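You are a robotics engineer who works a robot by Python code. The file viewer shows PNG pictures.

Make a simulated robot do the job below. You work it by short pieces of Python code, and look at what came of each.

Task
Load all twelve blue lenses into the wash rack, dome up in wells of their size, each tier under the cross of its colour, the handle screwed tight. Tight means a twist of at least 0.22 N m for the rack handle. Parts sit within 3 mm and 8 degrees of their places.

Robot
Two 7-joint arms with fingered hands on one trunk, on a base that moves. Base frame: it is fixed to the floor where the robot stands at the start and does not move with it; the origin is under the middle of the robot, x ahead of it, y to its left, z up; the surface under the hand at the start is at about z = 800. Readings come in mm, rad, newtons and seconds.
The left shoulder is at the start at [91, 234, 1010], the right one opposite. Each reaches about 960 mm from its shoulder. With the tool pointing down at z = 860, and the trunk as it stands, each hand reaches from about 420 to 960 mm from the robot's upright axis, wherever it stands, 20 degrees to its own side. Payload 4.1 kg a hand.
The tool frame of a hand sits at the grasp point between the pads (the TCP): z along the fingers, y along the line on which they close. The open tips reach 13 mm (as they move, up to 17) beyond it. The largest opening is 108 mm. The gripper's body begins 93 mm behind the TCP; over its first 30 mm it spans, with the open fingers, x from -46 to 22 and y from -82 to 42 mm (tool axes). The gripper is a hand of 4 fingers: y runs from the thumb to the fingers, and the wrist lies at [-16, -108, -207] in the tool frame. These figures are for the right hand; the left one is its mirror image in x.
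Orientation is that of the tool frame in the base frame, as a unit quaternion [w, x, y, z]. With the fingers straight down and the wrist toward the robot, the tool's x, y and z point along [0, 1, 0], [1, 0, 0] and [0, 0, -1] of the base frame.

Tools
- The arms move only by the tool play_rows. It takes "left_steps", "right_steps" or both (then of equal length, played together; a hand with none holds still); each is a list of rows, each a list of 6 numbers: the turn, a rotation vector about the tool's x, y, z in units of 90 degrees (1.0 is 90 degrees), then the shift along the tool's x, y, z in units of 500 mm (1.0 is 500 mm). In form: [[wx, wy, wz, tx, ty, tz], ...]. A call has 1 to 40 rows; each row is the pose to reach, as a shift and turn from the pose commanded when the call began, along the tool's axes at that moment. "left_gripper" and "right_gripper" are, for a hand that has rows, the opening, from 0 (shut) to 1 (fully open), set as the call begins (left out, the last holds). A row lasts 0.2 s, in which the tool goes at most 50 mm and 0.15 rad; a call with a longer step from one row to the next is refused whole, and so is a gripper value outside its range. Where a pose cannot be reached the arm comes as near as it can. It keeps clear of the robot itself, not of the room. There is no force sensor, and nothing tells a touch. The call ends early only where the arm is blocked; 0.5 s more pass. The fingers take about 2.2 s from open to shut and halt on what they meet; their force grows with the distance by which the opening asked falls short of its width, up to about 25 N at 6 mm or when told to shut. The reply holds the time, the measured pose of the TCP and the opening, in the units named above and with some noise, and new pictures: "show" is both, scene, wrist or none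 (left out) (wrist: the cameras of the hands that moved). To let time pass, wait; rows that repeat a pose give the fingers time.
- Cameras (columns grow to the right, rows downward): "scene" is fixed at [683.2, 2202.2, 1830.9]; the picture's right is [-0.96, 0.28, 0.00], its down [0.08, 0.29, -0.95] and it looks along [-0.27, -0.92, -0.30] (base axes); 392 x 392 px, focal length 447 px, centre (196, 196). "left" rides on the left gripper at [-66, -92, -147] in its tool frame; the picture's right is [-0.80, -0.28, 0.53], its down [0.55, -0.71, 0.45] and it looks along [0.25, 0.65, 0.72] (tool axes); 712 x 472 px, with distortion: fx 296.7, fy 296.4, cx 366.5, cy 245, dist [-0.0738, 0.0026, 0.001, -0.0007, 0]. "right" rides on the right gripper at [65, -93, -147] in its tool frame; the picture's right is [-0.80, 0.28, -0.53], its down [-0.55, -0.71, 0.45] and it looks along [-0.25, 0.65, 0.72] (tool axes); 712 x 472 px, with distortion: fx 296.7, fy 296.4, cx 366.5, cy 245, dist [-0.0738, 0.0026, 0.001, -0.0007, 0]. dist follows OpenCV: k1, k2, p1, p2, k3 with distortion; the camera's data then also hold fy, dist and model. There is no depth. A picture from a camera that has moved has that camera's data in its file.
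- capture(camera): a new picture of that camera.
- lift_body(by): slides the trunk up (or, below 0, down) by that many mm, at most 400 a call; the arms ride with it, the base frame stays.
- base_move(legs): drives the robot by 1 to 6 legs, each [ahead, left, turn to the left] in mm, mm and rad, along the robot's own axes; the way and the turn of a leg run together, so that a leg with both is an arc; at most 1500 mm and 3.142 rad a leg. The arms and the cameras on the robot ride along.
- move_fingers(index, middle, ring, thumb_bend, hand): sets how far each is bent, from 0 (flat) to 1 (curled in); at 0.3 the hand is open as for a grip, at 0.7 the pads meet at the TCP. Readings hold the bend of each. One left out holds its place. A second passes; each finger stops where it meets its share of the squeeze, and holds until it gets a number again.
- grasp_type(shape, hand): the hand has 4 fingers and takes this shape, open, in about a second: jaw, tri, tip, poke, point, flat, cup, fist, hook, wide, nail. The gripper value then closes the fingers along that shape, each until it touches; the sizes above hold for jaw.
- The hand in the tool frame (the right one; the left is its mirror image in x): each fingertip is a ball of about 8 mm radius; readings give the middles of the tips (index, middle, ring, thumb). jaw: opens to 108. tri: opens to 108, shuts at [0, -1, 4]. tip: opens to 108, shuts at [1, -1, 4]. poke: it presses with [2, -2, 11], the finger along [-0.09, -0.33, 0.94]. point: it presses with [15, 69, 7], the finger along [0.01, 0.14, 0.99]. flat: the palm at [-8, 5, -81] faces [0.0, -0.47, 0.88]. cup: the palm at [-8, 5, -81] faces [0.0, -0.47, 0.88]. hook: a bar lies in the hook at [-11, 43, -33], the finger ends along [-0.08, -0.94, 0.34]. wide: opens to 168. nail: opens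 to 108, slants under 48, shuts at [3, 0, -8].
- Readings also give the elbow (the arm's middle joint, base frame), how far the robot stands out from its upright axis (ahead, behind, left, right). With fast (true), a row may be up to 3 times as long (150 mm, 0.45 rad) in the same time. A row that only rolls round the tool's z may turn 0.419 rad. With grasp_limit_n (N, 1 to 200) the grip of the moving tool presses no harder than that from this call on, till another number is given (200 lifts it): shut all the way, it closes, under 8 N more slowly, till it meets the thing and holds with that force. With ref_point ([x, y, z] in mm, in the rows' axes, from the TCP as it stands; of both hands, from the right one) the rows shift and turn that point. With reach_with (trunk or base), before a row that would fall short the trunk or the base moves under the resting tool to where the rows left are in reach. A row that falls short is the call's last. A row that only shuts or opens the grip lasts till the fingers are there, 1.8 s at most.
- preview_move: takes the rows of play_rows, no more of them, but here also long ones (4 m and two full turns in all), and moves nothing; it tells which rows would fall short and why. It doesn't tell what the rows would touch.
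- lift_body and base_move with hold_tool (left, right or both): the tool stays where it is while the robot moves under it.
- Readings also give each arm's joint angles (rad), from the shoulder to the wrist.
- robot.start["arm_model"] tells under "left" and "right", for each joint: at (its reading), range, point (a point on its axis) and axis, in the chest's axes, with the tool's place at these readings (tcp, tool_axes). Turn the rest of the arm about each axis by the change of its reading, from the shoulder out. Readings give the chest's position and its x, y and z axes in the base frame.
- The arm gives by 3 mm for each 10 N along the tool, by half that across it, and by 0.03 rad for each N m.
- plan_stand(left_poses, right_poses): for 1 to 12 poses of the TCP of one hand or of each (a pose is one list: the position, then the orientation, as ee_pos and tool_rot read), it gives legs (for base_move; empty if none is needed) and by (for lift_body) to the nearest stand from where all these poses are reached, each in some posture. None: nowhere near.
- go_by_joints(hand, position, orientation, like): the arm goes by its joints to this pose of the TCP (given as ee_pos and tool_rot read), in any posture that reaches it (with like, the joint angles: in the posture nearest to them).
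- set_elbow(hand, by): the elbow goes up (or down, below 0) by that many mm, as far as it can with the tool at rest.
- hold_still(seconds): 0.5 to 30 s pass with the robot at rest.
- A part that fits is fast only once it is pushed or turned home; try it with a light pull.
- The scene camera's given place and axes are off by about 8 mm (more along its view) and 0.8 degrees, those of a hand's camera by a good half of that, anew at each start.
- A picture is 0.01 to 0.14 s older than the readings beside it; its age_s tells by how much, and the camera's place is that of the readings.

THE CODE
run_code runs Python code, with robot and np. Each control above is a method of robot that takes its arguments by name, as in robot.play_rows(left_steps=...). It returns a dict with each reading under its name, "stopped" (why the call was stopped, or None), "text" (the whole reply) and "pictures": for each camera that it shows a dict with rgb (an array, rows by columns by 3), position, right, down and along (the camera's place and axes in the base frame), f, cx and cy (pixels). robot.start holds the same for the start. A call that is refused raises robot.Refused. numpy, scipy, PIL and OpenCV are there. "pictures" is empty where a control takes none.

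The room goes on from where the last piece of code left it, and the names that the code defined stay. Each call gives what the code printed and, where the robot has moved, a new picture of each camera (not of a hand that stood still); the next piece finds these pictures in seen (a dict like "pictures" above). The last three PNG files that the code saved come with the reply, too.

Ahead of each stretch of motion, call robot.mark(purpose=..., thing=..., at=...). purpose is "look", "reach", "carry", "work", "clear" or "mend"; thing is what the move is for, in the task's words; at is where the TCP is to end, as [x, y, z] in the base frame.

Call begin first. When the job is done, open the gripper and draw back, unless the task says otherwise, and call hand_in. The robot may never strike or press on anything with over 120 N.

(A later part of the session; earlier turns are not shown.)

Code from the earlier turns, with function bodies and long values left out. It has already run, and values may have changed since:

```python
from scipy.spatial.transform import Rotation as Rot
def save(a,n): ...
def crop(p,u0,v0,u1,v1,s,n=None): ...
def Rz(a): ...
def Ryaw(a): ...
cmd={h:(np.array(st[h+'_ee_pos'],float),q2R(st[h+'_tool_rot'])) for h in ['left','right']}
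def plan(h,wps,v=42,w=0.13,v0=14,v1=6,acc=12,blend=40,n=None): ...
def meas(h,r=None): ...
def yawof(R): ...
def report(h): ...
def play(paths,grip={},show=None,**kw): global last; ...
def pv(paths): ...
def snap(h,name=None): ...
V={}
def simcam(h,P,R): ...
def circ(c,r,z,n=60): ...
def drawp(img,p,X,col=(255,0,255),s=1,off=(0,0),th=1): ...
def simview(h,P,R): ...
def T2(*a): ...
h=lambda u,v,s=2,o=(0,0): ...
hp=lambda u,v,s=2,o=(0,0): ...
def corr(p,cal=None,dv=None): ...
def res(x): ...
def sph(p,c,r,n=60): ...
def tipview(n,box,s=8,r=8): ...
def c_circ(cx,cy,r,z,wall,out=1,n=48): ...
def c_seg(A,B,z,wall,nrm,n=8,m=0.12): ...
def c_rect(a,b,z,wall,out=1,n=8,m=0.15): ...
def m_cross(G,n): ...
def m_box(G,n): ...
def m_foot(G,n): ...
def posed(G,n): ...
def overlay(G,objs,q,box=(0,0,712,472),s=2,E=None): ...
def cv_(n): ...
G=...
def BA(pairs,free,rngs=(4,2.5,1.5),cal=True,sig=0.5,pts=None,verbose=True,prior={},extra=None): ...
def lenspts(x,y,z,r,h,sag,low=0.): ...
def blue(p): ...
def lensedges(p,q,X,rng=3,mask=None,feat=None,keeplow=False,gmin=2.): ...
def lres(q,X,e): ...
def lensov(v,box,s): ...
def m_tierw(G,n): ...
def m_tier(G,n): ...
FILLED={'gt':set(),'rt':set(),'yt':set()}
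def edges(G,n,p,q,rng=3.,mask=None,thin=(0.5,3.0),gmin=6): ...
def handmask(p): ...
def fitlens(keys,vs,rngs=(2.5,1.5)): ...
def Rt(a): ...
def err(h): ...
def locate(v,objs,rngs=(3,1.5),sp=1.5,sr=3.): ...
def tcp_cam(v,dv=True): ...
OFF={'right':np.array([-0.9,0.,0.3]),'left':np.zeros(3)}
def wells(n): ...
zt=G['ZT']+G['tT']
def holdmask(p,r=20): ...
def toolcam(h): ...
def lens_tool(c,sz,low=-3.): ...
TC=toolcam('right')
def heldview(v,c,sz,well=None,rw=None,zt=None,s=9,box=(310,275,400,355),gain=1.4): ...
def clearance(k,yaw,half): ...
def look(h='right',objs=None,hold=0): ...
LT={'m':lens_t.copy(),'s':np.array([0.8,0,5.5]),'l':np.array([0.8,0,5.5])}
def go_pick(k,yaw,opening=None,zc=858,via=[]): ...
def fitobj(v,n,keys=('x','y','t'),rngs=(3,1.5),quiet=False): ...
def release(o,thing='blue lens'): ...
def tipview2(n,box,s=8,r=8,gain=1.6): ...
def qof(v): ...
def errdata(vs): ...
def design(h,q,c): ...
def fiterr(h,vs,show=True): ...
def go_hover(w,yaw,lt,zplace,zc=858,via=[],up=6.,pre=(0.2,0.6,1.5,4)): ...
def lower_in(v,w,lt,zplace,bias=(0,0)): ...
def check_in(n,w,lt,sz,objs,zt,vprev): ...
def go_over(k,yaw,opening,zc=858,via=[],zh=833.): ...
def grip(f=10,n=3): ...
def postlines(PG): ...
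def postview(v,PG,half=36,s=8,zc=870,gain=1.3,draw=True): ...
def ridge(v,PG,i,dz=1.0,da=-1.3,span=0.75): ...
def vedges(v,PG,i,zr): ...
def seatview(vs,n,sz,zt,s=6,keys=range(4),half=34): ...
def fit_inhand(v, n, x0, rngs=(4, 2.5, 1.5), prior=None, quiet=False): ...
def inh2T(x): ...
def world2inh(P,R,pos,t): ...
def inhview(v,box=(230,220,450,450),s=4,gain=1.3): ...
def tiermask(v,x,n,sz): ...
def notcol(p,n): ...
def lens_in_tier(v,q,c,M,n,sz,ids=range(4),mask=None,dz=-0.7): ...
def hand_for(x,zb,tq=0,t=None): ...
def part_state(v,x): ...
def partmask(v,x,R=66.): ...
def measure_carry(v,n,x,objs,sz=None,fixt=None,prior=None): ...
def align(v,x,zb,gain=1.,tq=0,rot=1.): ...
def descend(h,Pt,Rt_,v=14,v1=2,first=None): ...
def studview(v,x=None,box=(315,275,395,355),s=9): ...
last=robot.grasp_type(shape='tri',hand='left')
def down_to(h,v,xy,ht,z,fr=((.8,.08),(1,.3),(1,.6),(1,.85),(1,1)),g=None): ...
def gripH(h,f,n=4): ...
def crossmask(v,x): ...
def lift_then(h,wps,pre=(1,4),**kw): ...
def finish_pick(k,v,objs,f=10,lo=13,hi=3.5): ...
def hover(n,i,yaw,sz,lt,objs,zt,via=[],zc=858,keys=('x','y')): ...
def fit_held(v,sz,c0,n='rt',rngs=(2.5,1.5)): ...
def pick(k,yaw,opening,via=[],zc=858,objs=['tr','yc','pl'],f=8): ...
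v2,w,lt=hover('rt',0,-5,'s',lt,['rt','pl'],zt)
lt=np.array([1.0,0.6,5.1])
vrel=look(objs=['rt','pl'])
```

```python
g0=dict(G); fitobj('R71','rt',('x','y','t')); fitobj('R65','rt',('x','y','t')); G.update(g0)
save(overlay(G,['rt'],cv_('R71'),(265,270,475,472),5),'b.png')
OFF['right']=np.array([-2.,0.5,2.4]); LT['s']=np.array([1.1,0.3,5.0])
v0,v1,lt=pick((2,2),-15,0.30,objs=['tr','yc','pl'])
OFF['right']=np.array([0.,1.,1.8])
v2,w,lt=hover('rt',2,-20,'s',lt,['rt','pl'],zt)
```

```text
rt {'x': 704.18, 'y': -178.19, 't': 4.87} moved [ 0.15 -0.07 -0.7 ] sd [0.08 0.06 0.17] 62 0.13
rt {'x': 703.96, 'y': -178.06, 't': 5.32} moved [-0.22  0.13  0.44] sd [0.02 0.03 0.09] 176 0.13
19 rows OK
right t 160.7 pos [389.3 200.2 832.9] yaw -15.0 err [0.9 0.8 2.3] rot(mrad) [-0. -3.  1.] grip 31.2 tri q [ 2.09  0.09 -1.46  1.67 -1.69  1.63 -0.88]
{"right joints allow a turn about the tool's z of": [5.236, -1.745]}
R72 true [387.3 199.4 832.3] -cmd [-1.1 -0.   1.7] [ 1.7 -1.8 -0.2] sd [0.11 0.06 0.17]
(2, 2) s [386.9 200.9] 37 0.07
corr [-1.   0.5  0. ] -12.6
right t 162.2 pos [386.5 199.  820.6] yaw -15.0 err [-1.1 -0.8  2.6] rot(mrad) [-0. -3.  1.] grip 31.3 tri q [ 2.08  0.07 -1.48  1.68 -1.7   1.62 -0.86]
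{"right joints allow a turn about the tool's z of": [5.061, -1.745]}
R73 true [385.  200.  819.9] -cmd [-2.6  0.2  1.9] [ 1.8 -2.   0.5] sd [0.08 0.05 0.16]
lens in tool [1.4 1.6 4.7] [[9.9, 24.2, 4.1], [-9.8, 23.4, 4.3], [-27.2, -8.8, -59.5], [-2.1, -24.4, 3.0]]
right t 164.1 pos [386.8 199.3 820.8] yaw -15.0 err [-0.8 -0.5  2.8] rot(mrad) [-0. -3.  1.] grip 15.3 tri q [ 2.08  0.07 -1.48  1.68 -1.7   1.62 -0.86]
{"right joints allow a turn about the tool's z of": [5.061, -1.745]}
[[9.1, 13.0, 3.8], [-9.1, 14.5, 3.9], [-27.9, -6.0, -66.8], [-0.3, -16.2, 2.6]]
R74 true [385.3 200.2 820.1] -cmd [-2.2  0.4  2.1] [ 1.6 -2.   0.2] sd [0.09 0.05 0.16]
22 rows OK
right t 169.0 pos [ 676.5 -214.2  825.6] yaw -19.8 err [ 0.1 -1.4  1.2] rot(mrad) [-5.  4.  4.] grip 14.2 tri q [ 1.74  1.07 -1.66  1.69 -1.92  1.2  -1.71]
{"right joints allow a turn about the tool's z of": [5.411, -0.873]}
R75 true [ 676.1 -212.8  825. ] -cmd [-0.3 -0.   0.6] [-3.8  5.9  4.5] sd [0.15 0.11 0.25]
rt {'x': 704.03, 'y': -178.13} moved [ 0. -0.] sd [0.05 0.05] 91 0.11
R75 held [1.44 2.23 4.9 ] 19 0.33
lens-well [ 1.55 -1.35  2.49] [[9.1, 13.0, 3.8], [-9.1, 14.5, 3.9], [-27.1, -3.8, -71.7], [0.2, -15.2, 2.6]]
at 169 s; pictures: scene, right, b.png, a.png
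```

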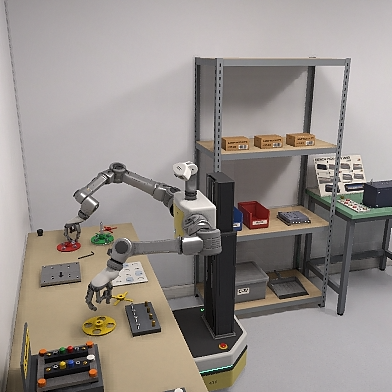

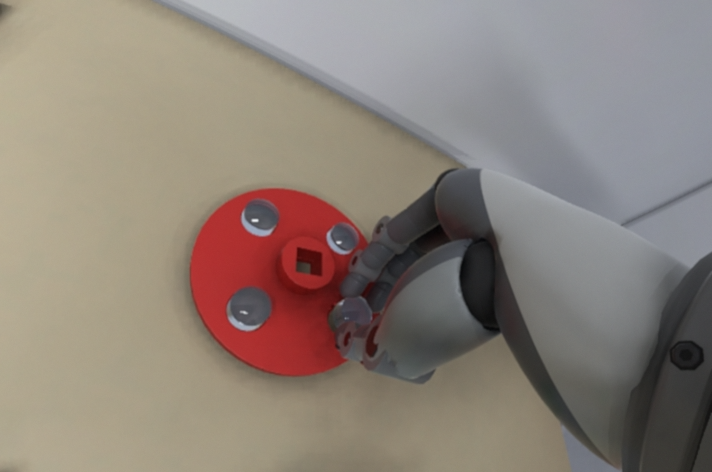

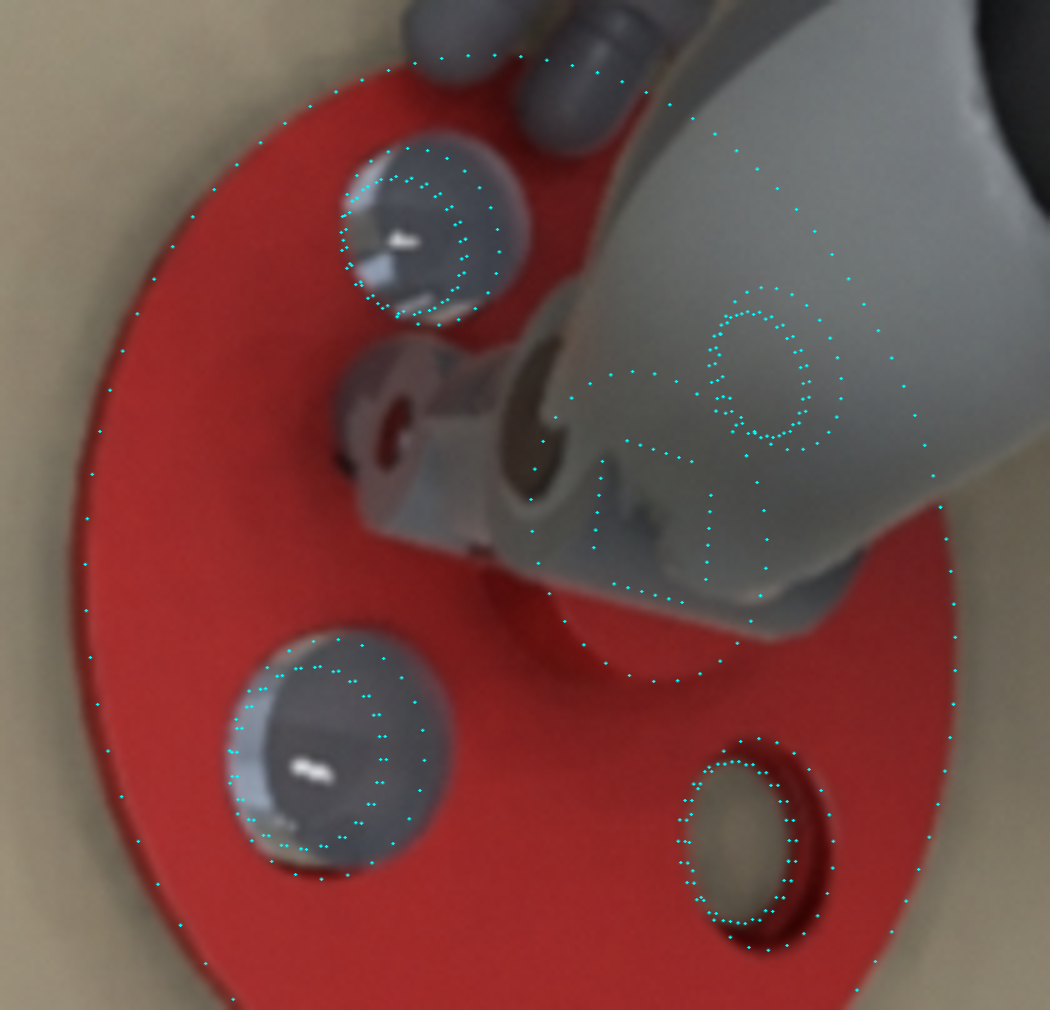

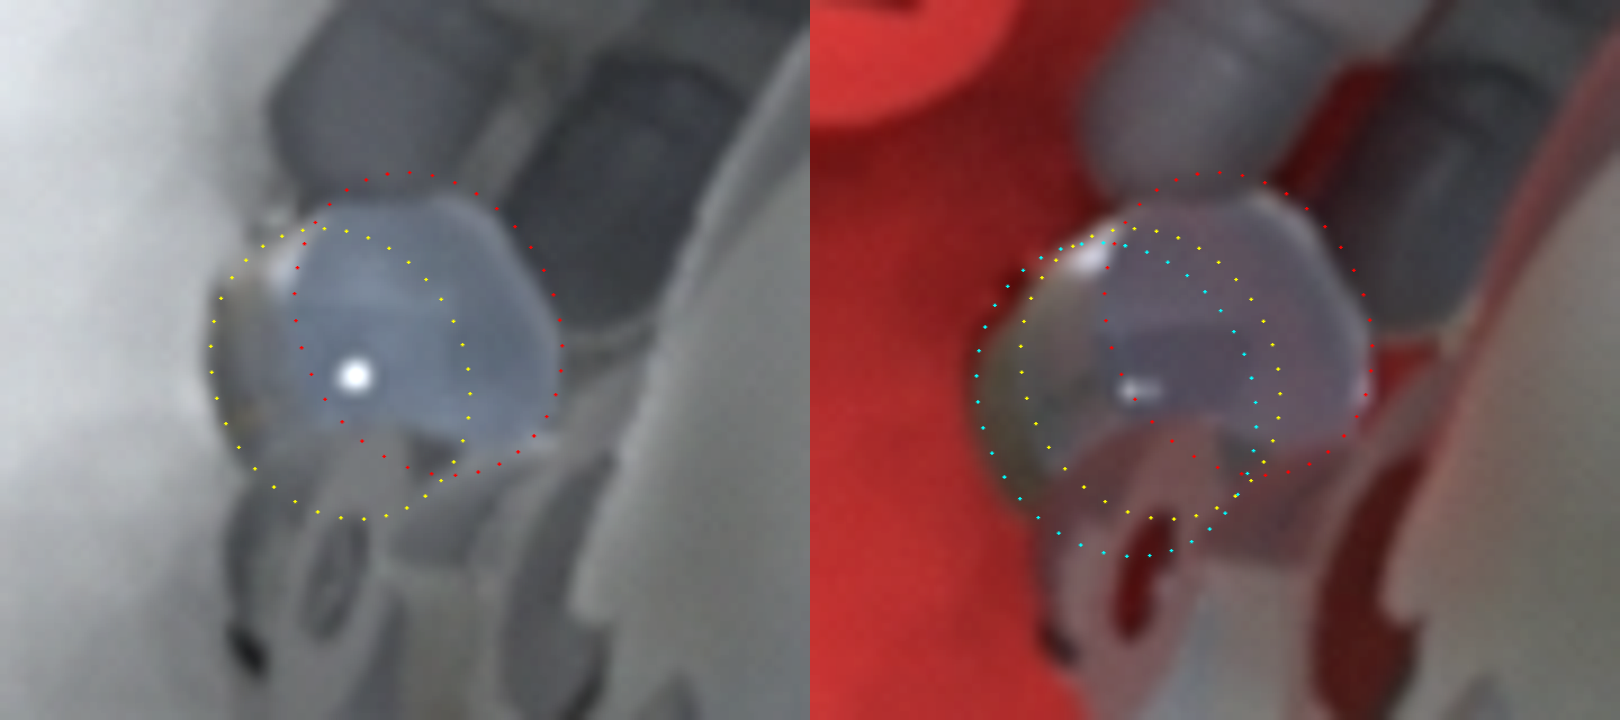

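```python
G['rt_t']=4.8; w=wells('rt')[2]; lt=np.array([1.15,1.3,4.9])
lower_in(v2,w,lt,819.5,bias=(-0.2,0.)); v3=check_in('rt',w,lt,'s',['rt'],zt,v2)
```

```text
corr [-1.22  1.69  0.  ] -5.5
right t 170.3 pos [ 673.9 -211.2  820.3] yaw -19.8 err [-1.3 -0.1  1.4] rot(mrad) [-2.  3.  4.] grip 15.1 tri q [ 1.74  1.07 -1.66  1.69 -1.92  1.2  -1.69]
{"right joints allow a turn about the tool's z of": [5.411, -0.873]}
R76 true [ 674.6 -210.6  820.1] -cmd [-0.6  0.5  1.2] [-3.   5.8  3.5] sd [0.17 0.12 0.28]
lens-well [-0.45  0.56 -2.41] [[9.1, 13.0, 3.8], [-9.7, 13.9, 3.4], [-27.1, -3.8, -71.7], [-0.2, -16.3, 3.0]]
at 170 s; pictures: scene, right, a.png
```

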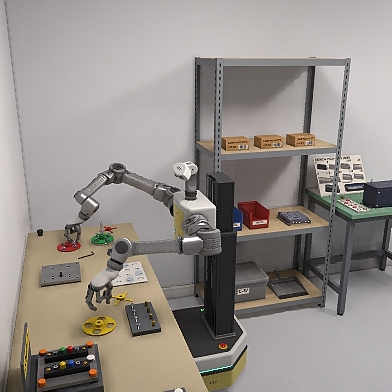

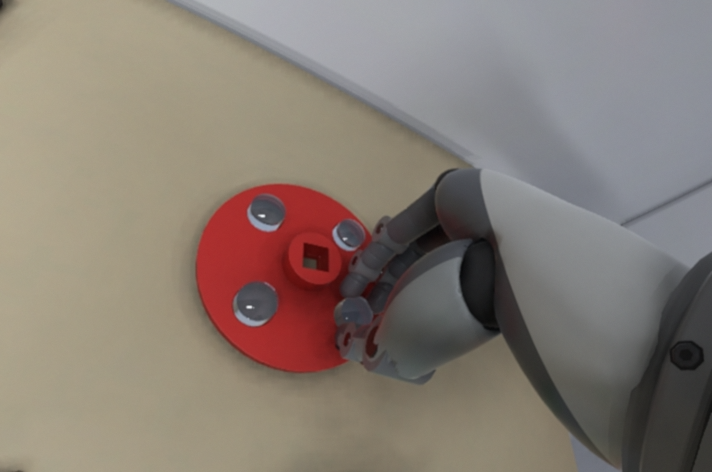

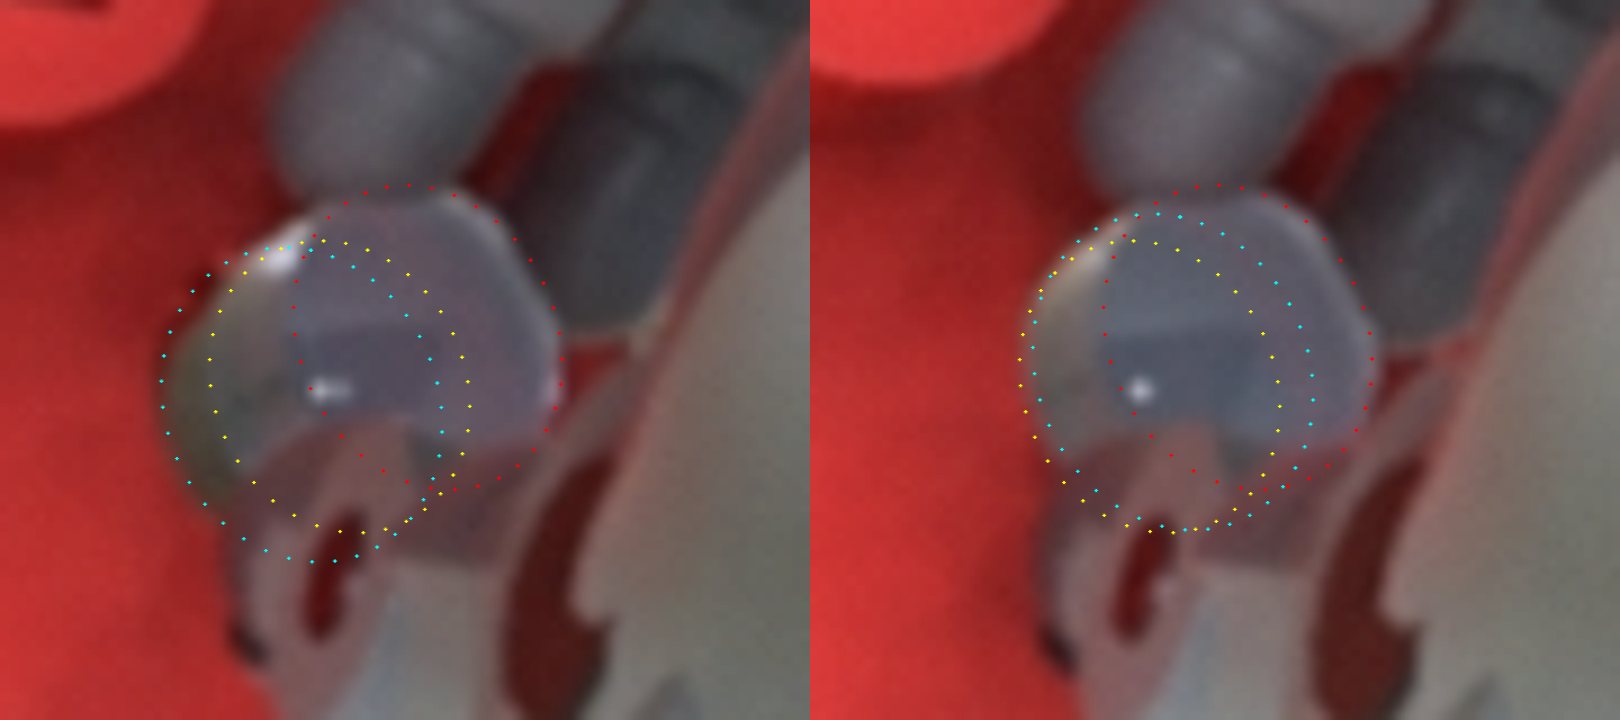

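```python
release(0.26); FILLED['rt'].add(2); print(last['right_fingertips']); vrel=look(objs=['rt'])
o=lens_in_tier(vrel,cv_(vrel),np.array([G['rt_x'],G['rt_y'],G['ZT']]),Rz(G['rt_t']),'rt','s')
R=Ryaw(4.5); OFF['right']=np.array([0.,0.7,1.4]); HT=np.array([0.3,0.,0])
Pg=np.r_[np.array([G['rt_x'],G['rt_y']])-(R@HT)[:2],838]-OFF['right']; P0,R0_=cmd['right']
robot.mark(purpose='reach',thing='red tier',at=list(np.round(np.r_[Pg[:2],821],1)))
p=plan('right',[(np.r_[P0[:2],848],R0_),(np.r_[Pg[:2],850],R),(Pg,R)],v=22,w=0.14,v0=8,v1=2,acc=6,blend=14)
assert pv({'right':p}); play({'right':p}); v=look(objs=['rt','pl']); fitobj(v,'rt',('x','y'))
o=lens_in_tier(v,cv_(v),np.array([G['rt_x'],G['rt_y'],G['ZT']]),Rz(G['rt_t']),'rt','s')
save(seatview([vrel,v],'rt','s',zt,half=30,s=7),'a.png')
```

```text
right t 171.7 pos [ 673.8 -211.8  821.2] yaw -19.8 err [-1.4 -0.7  2.3] rot(mrad) [-2.  3.  4.] grip 28.2 tri q [ 1.74  1.07 -1.66  1.7  -1.92  1.2  -1.7 ]
{"right joints allow a turn about the tool's z of": [5.411, -0.873]}
[[9.7, 22.2, 4.6], [-10.0, 20.9, 4.0], [-26.5, -7.0, -61.1], [-1.1, -23.1, 3.0]]
R77 true [ 674.1 -211.3  820.5] -cmd [-1.1 -0.1  1.6] [-3.4  6.5  3.6] sd [0.16 0.12 0.25]
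R77 radial, tangential: {0: (0.6, -0.83, 44.0, 0.07), 1: (0.16, -0.81, 43.0, 0.29), 2: (0.46, -0.24, 44.0, 0.16), 3: (-0.97, -0.53, 30.0, 0.22)}
9 rows OK
right t 173.8 pos [ 702.9 -179.   837.5] yaw 4.5 err [-1.2  0.1  0.9] rot(mrad) [ 4.  2. -1.] grip 27.5 tri q [ 1.69  1.07 -1.6   1.57 -1.78  0.96 -2.22]
{"right joints allow a turn about the tool's z of": [2.618, -0.349]}
R78 true [ 704.5 -179.2  838.3] -cmd [ 0.5 -0.1  1.7] [1.4 3.8 0.9] sd [0.22 0.1  0.33]
rt {'x': 704.02, 'y': -178.12} moved [-0.01  0.01] sd [0.08 0.07] 60 0.15
R78 radial, tangential: {0: (0.53, -0.75, 42.0, 0.12), 1: (0.23, -0.76, 44.0, 0.1)}
at 174 s; pictures: scene, right, a.png
```

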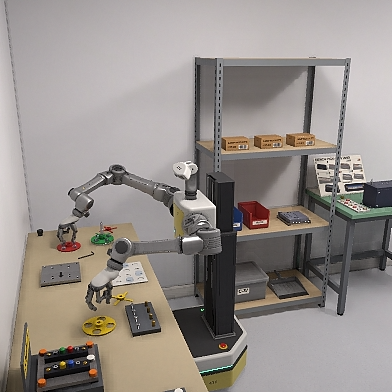

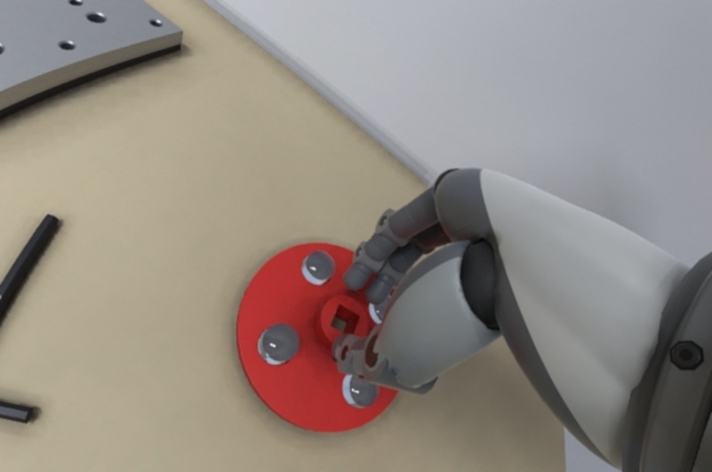

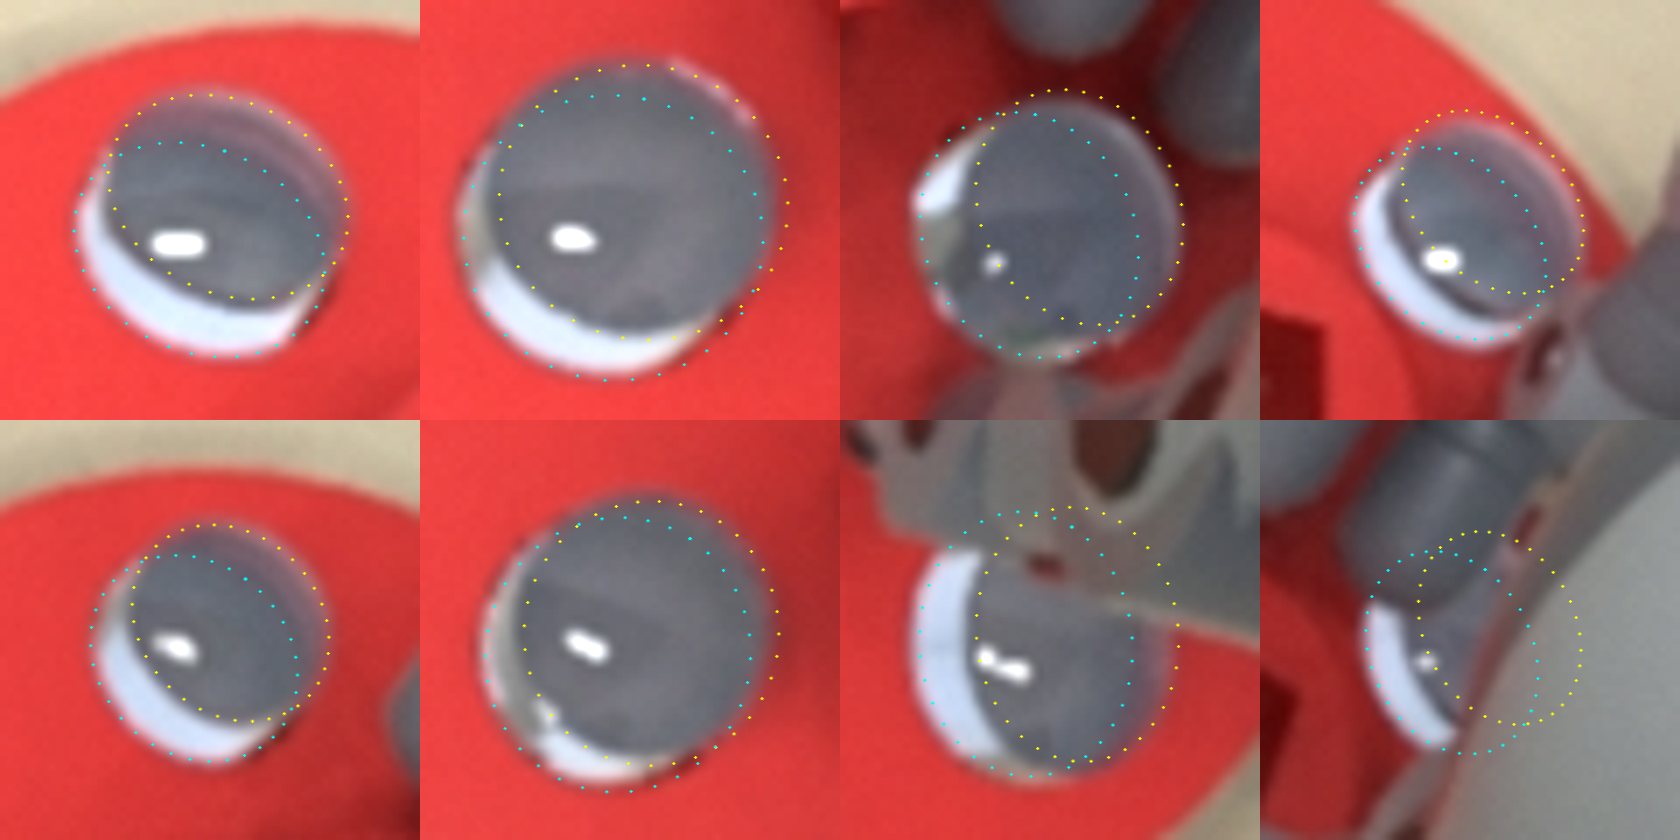

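```python
G['rt_t']=4.0
down_to('right',v,(G['rt_x'],G['rt_y']),HT,821.0,fr=((.7,.01),(1,.04),(1,.15),(1,.4),(1,.7),(1,.9),(1,1)),g=0.41)
v0=look(objs=['rt','pl']); p=V[v0]; x0=world2inh(p['Pt'],p['Rt'],(G['rt_x'],G['rt_y'],G['ZT']),G['rt_t']); print(np.round(x0,2),last['right_fingertips'])
assert np.linalg.norm(x0[:2]-HT[:2])<2.2 and p['Pt'][2]<822.6
gripH('right',16); v1=look(); V[v1]['mask']=tiermask(v1,x0,'rt','s'); x1=fit_inhand(v1,'rt',x0)
xx=x1.copy(); xx[5]=x0[5]; o=lens_in_tier(v1,TC,*inh2T(xx),'rt','s')
save(np.hstack([np.clip(crop(V[v0],230,220,450,450,4)*1.3,0,255),inhview(v1)]),'a.png')
```

```text
corr [-0.5  0.8  0. ] -17.3
right t 175.9 pos [ 702.8 -178.1  821.9] yaw 4.5 err [-0.8  0.2  2.6] rot(mrad) [ 4.  2. -1.] grip 41.9 tri q [ 1.67  1.06 -1.61  1.58 -1.81  0.94 -2.19]
{"right joints allow a turn about the tool's z of": [2.618, -0.349]}
R79 true [ 703.8 -177.4  821. ] -cmd [0.2 1.  1.7] [2.2 3.2 0.9] sd [0.12 0.08 0.17]
[ -0.83  -0.26 -21.3   -0.17   0.14 -90.55] [[8.7, 29.8, 4.6], [-8.5, 30.3, 5.1], [-26.9, -6.9, -61.1], [-2.0, -29.8, 3.2]]
right t 177.6 pos [ 702.8 -178.4  821.9] yaw 4.3 err [-0.8 -0.1  2.6] rot(mrad) [ 3.  0. -4.] grip 28.1 tri q [ 1.67  1.06 -1.61  1.58 -1.82  0.94 -2.19]
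{"right joints allow a turn about the tool's z of": [2.618, -0.349]}
[[9.7, 18.2, 4.3], [-10.6, 21.9, 3.9], [-26.4, -6.6, -65.9], [-1.4, -24.1, 2.4]]
R80 rt in hand [ -1.12   0.64 -21.33  -0.44   0.63 -90.69] sd [0.08 0.14 0.17 0.22 0.26 1.2 ] 52
R80 radial, tangential: {0: (0.63, -0.35, 44.0, 0.12), 1: (-0.43, -0.47, 44.0, 0.25)}
at 178 s; pictures: scene, right, a.png
```

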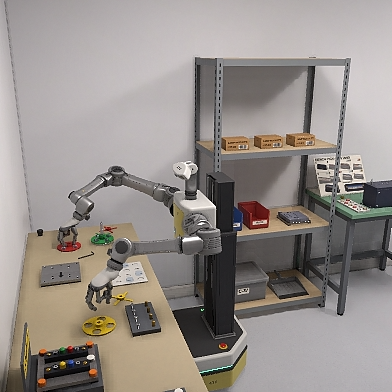

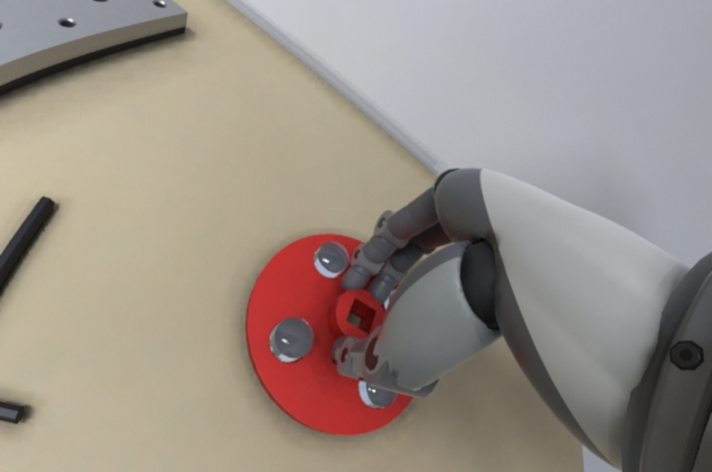

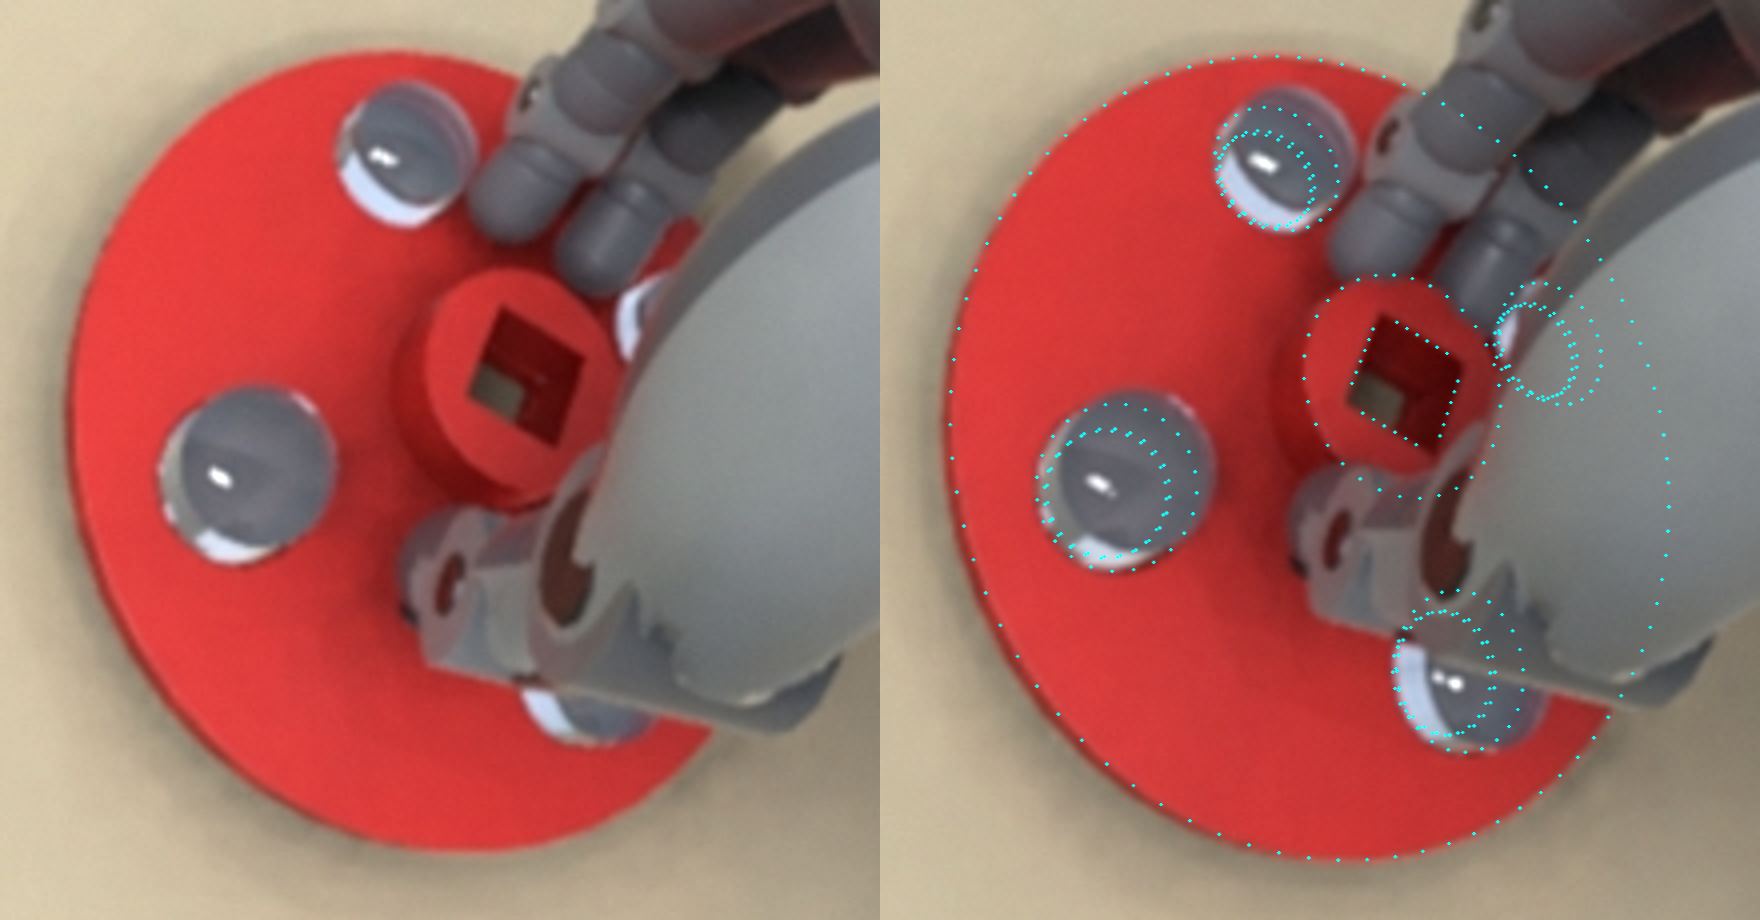

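```python
xr=x1.copy(); xr[5]=-90.85; xr[3:5]=[-0.3,0.3]
Ph,Rh=hand_for(xr,914.); print(Ph,yawof(Rh))
Rc=Rot.from_rotvec(np.array([1,1,1])*1e-3).as_matrix().T@Rh; Pc=Ph-np.array([-0.8,0.7,1.2]); P0,R0_=cmd['right']
robot.mark(purpose='carry',thing='red tier',at=[519,-206,865])
p=lift_then('right',[(P0+[-25,-3,130],R0_),(np.r_[Pc[:2],962],Rc),(Pc,Rc)],v=30,v0=7,v1=1.5,acc=5,blend=[60,22])
print(np.round([q[0] for q in p],0).tolist())
assert pv({'right':p}); play({'right':p}); print(last['right_fingertips'])
v=look(); x=measure_carry(v,'rt',xr,['gt','pl','rc'],'s')
xx=x.copy(); xx[5]=-90.55; o=lens_in_tier(v,TC,*inh2T(xx),'rt','s')
save(np.hstack([inhview(v,s=4)[:880],np.pad(studview(v,s=11),((0,40),(0,0),(0,0)))[:880]]),'a.png')
```

```text
[ 519.66333829 -204.79081978  935.32797321] -13.34921459465921
[[704.0, -178.0, 820.0], [704.0, -178.0, 823.0], [702.0, -178.0, 831.0], [700.0, -179.0, 843.0], [696.0, -179.0, 859.0], [692.0, -180.0, 881.0], [686.0, -181.0, 907.0], [670.0, -183.0, 932.0], [646.0, -186.0, 948.0], [618.0, -191.0, 954.0], [591.0, -195.0, 956.0], [568.0, -198.0, 958.0], [549.0, -201.0, 960.0], [533.0, -204.0, 960.0], [523.0, -205.0, 952.0], [521.0, -205.0, 943.0], [520.0, -205.0, 937.0], [520.0, -205.0, 934.0]]
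18 rows OK
right t 181.7 pos [ 519.  -205.   935.7] yaw -13.2 err [-1.5  0.5  1.6] rot(mrad) [-1. -2.  3.] grip 27.3 tri q [ 1.96  1.35 -1.56  2.14 -1.73  1.38 -1.68]
{"right joints allow a turn about the tool's z of": [5.236, -0.873]}
[[8.6, 18.0, 3.8], [-10.0, 20.9, 4.1], [-26.6, -4.6, -71.1], [-1.4, -24.1, 2.4]]
R81 rt in hand [ -1.44   0.89 -21.54  -0.24  -0.24 -91.62] sd [0.09 0.15 0.16 0.21 0.24 1.45] 52
R81 true [ 519.3 -205.4  935.6] -cmd [-1.2  0.1  1.5] [-1.1 -2.6  4. ] sd [0.15 0.24 0.11 1.02 1.09 0.38]
part: off post [-0.6  -0.91] bottom z 914.1 turn err -0.60 tilt [-0.27 -0.42]
R81 radial, tangential: {0: (0.71, -0.14, 44.0, 0.12), 1: (-0.38, -0.18, 43.0, 0.47)}
at 182 s; pictures: scene, right, a.png
```

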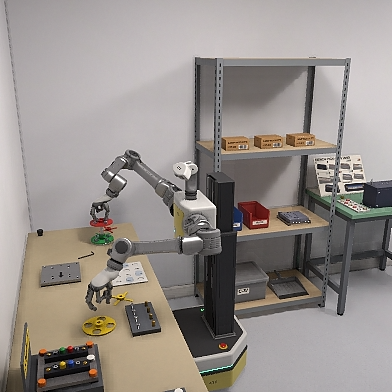

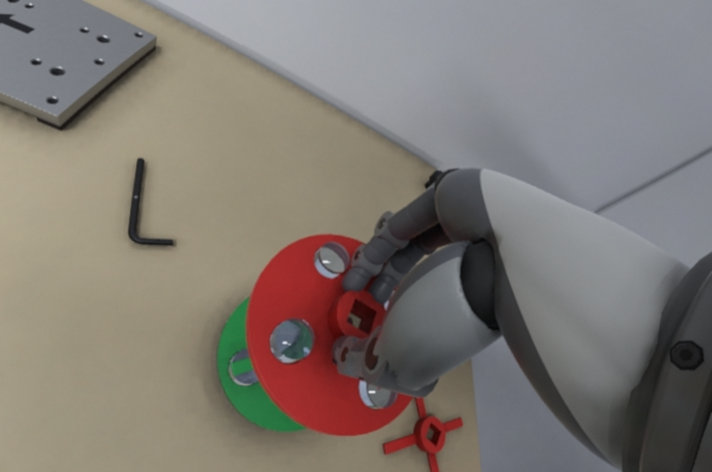

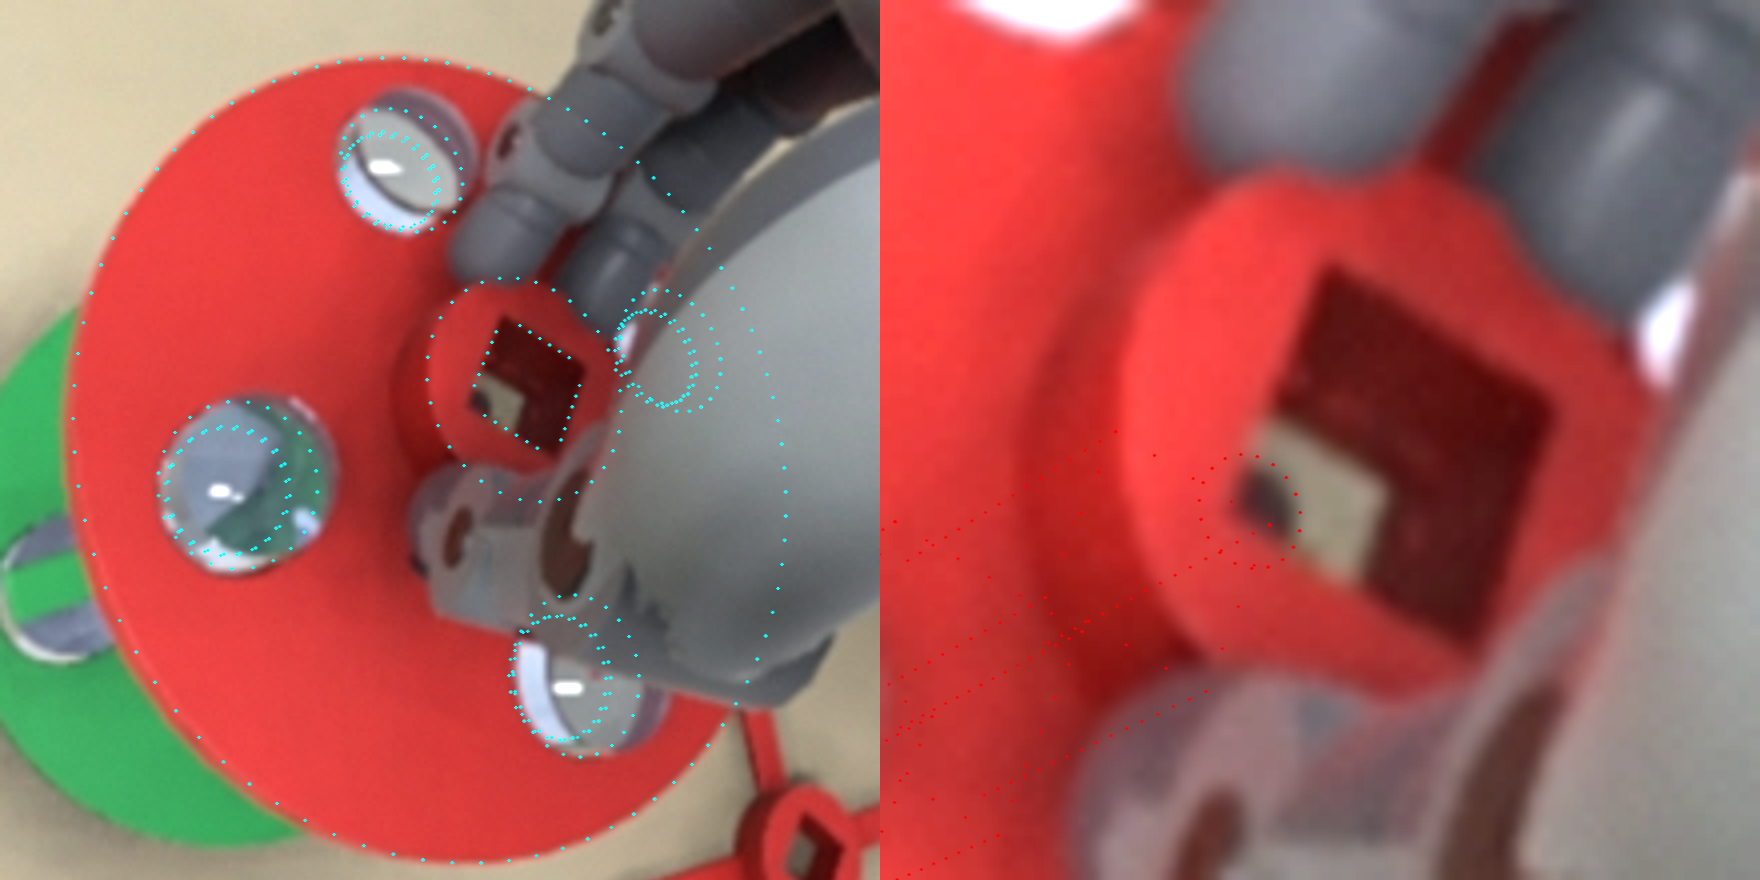

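```python
xr=x.copy(); xr[5]=-90.6; xr[3:5]=[-0.25,0.]
Pt,Rt_=align(v,xr,880.,gain=0.85); descend('right',Pt,Rt_,v=12,first=4)
v2=look(); x=measure_carry(v2,'rt',xr,['gt','pl','rc'],'s',fixt=-90.6)
xr[:3]=(xr[:3]+x[:3])/2
Pt,Rt_=align(v2,xr,868.,gain=0.85); descend('right',Pt,Rt_,v=5,first=3)
v3=look(); x=measure_carry(v3,'rt',xr,['gt','pl','rc'],'s',fixt=-90.6); print(last['right_fingertips'])
save(np.hstack([studview(u,box=(320,230,440,350),s=7) for u in(v2,v3)]),'a.png')
```

```text
corr [  0.59   0.83 -34.07] [-0.18  0.23 -0.42]
right t 183.4 pos [ 520.7 -202.7  901.3] yaw -13.7 err [-0.4  2.   1.2] rot(mrad) [ 4. -2.  2.] grip 27.2 tri q [ 1.92  1.31 -1.6   2.18 -1.8   1.35 -1.6 ]
{"right joints allow a turn about the tool's z of": [5.236, -0.873]}
R82 rt in hand [ -1.01   1.26 -21.59  -0.48  -0.41 -89.61] sd [0.09 0.15 0.17 0.19 0.25 1.43] 44
R82 true [ 519.7 -203.6  901.1] -cmd [-1.4  1.1  1. ] [ 2.5 -2.5  2.7] sd [0.13 0.36 0.11 1.34 1.37 0.57]
part: off post [-0.59  1.44] bottom z 879.5 turn err -0.08 tilt [-0.32 -0.55]
corr [  0.39  -0.94 -11.51] [-0.21 -0.    0.08]
right t 184.7 pos [ 519.1 -205.5  890.8] yaw -13.6 err [-2.3  0.1  2.3] rot(mrad) [-3. -0.  2.] grip 28.1 tri q [ 1.91  1.31 -1.6   2.18 -1.82  1.35 -1.58]
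{"right joints allow a turn about the tool's z of": [5.236, -0.873]}
R83 rt in hand [-8.400e-01  1.110e+00 -2.153e+01 -4.000e-02 -9.700e-01 -8.970e+01] sd [0.1  0.15 0.16 0.2  0.27 1.5 ] 43
R83 true [ 519.6 -205.   890.5] -cmd [-1.9  0.6  2. ] [-4.1  0.8  1.2] sd [0.14 0.26 0.11 1.1  1.6  0.48]
part: off post [-0.57 -0.05] bottom z 869.0 turn err -0.09 tilt [ 0.16 -0.62]
[[10.0, 18.8, 3.5], [-9.0, 21.8, 4.5], [-26.6, -4.6, -71.1], [-1.4, -24.1, 2.4]]
at 185 s; pictures: scene, right, a.png
```

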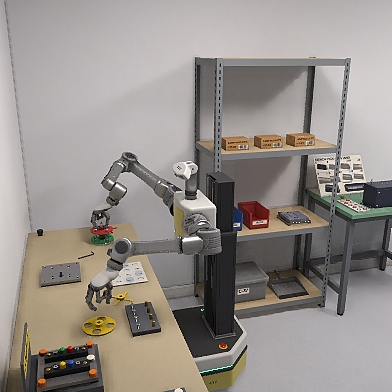

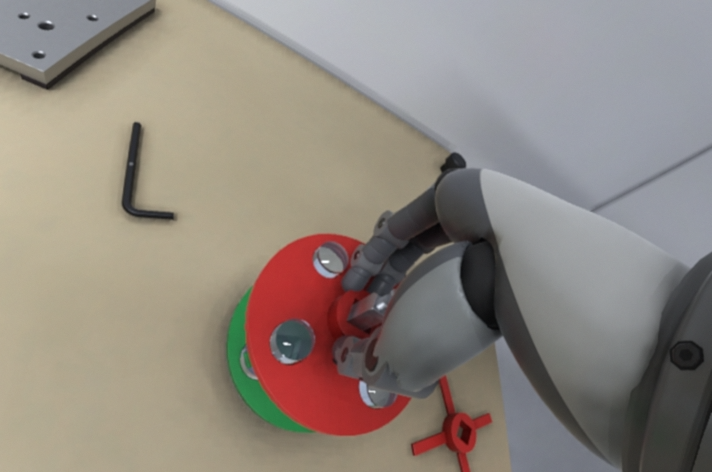

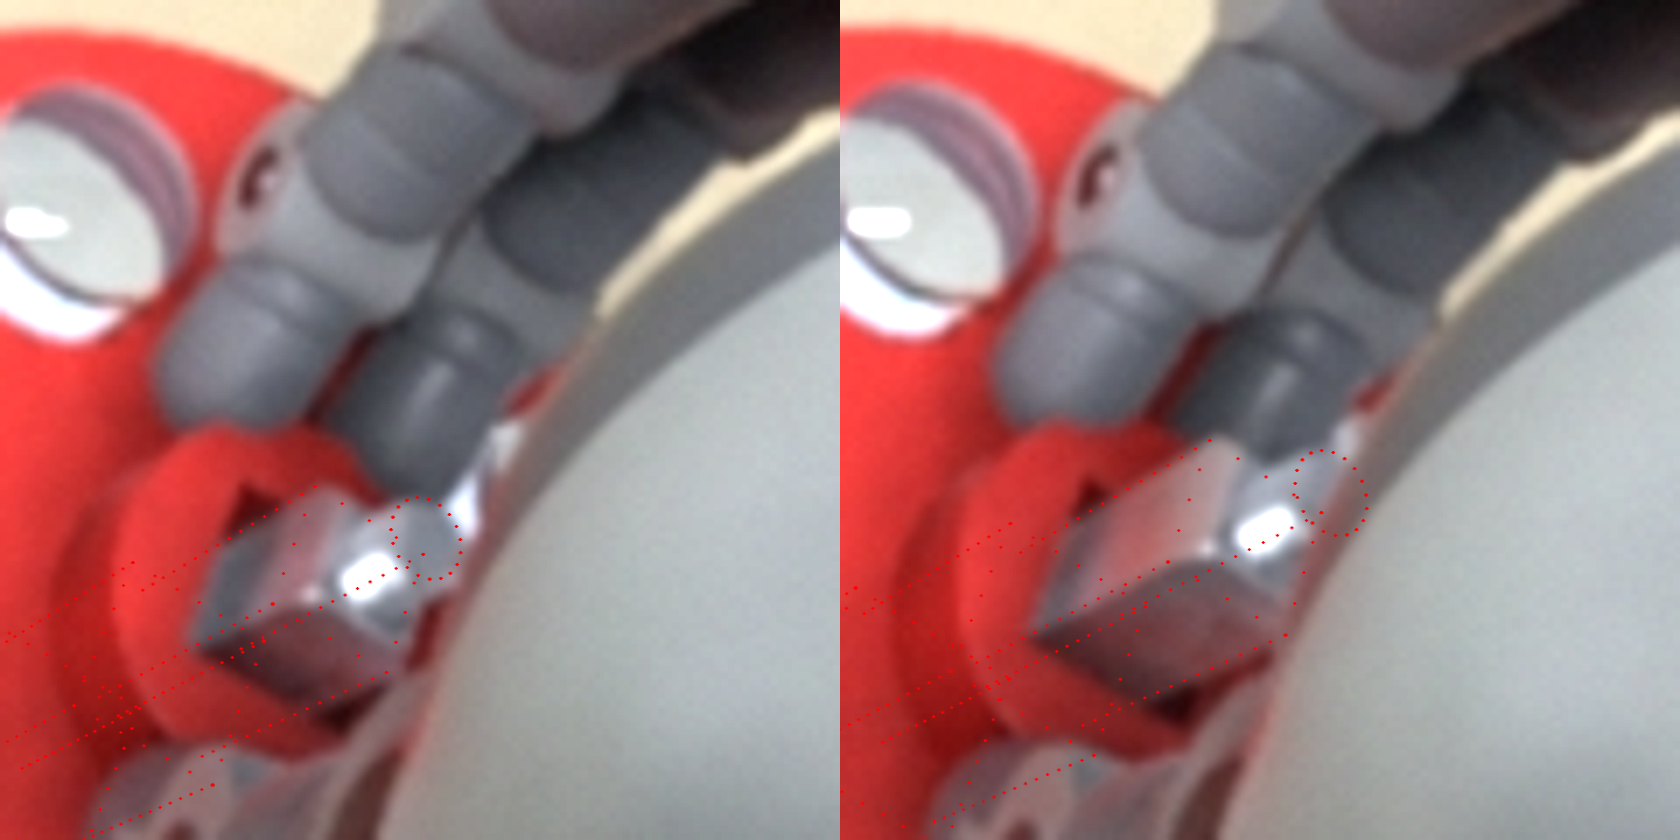

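```python
P,R=cmd['right']
play({'right':[(P+[0.4,0,-z],R) for z in(3,8,14,19,22.5,24.8,26)]})
v4=look(); x=measure_carry(v4,'rt',x,['gt','pl','rc'],'s',fixt=-90.6); print(last['right_fingertips'])
save(inhview(v4),'a.png')
```

```text
right t 186.6 pos [ 521.8 -206.2  865.6] yaw -13.6 err [-0.  -0.6  3.1] rot(mrad) [-3. -0.  2.] grip 28.9 tri q [ 1.86  1.28 -1.62  2.2  -1.88  1.33 -1.54]
{"right joints allow a turn about the tool's z of": [5.236, -0.873]}
R84 rt in hand [ -1.31   1.33 -21.26  -0.45   0.63 -89.2 ] sd [0.11 0.21 0.19 0.22 0.34 1.74] 40
R84 true [ 520.5 -205.5  865.7] -cmd [-1.4  0.1  3.2] [-2.9 -0.2  0.2] sd [0.18 0.49 0.15 1.49 2.03 0.8 ]
part: off post [ 0.05 -0.93] bottom z 844.5 turn err -0.14 tilt [0.08 0.98]
[[9.1, 18.2, 3.6], [-9.1, 20.5, 2.7], [-26.6, -4.6, -71.1], [-1.6, -24.4, 3.1]]
at 187 s; pictures: scene, right, a.png
```

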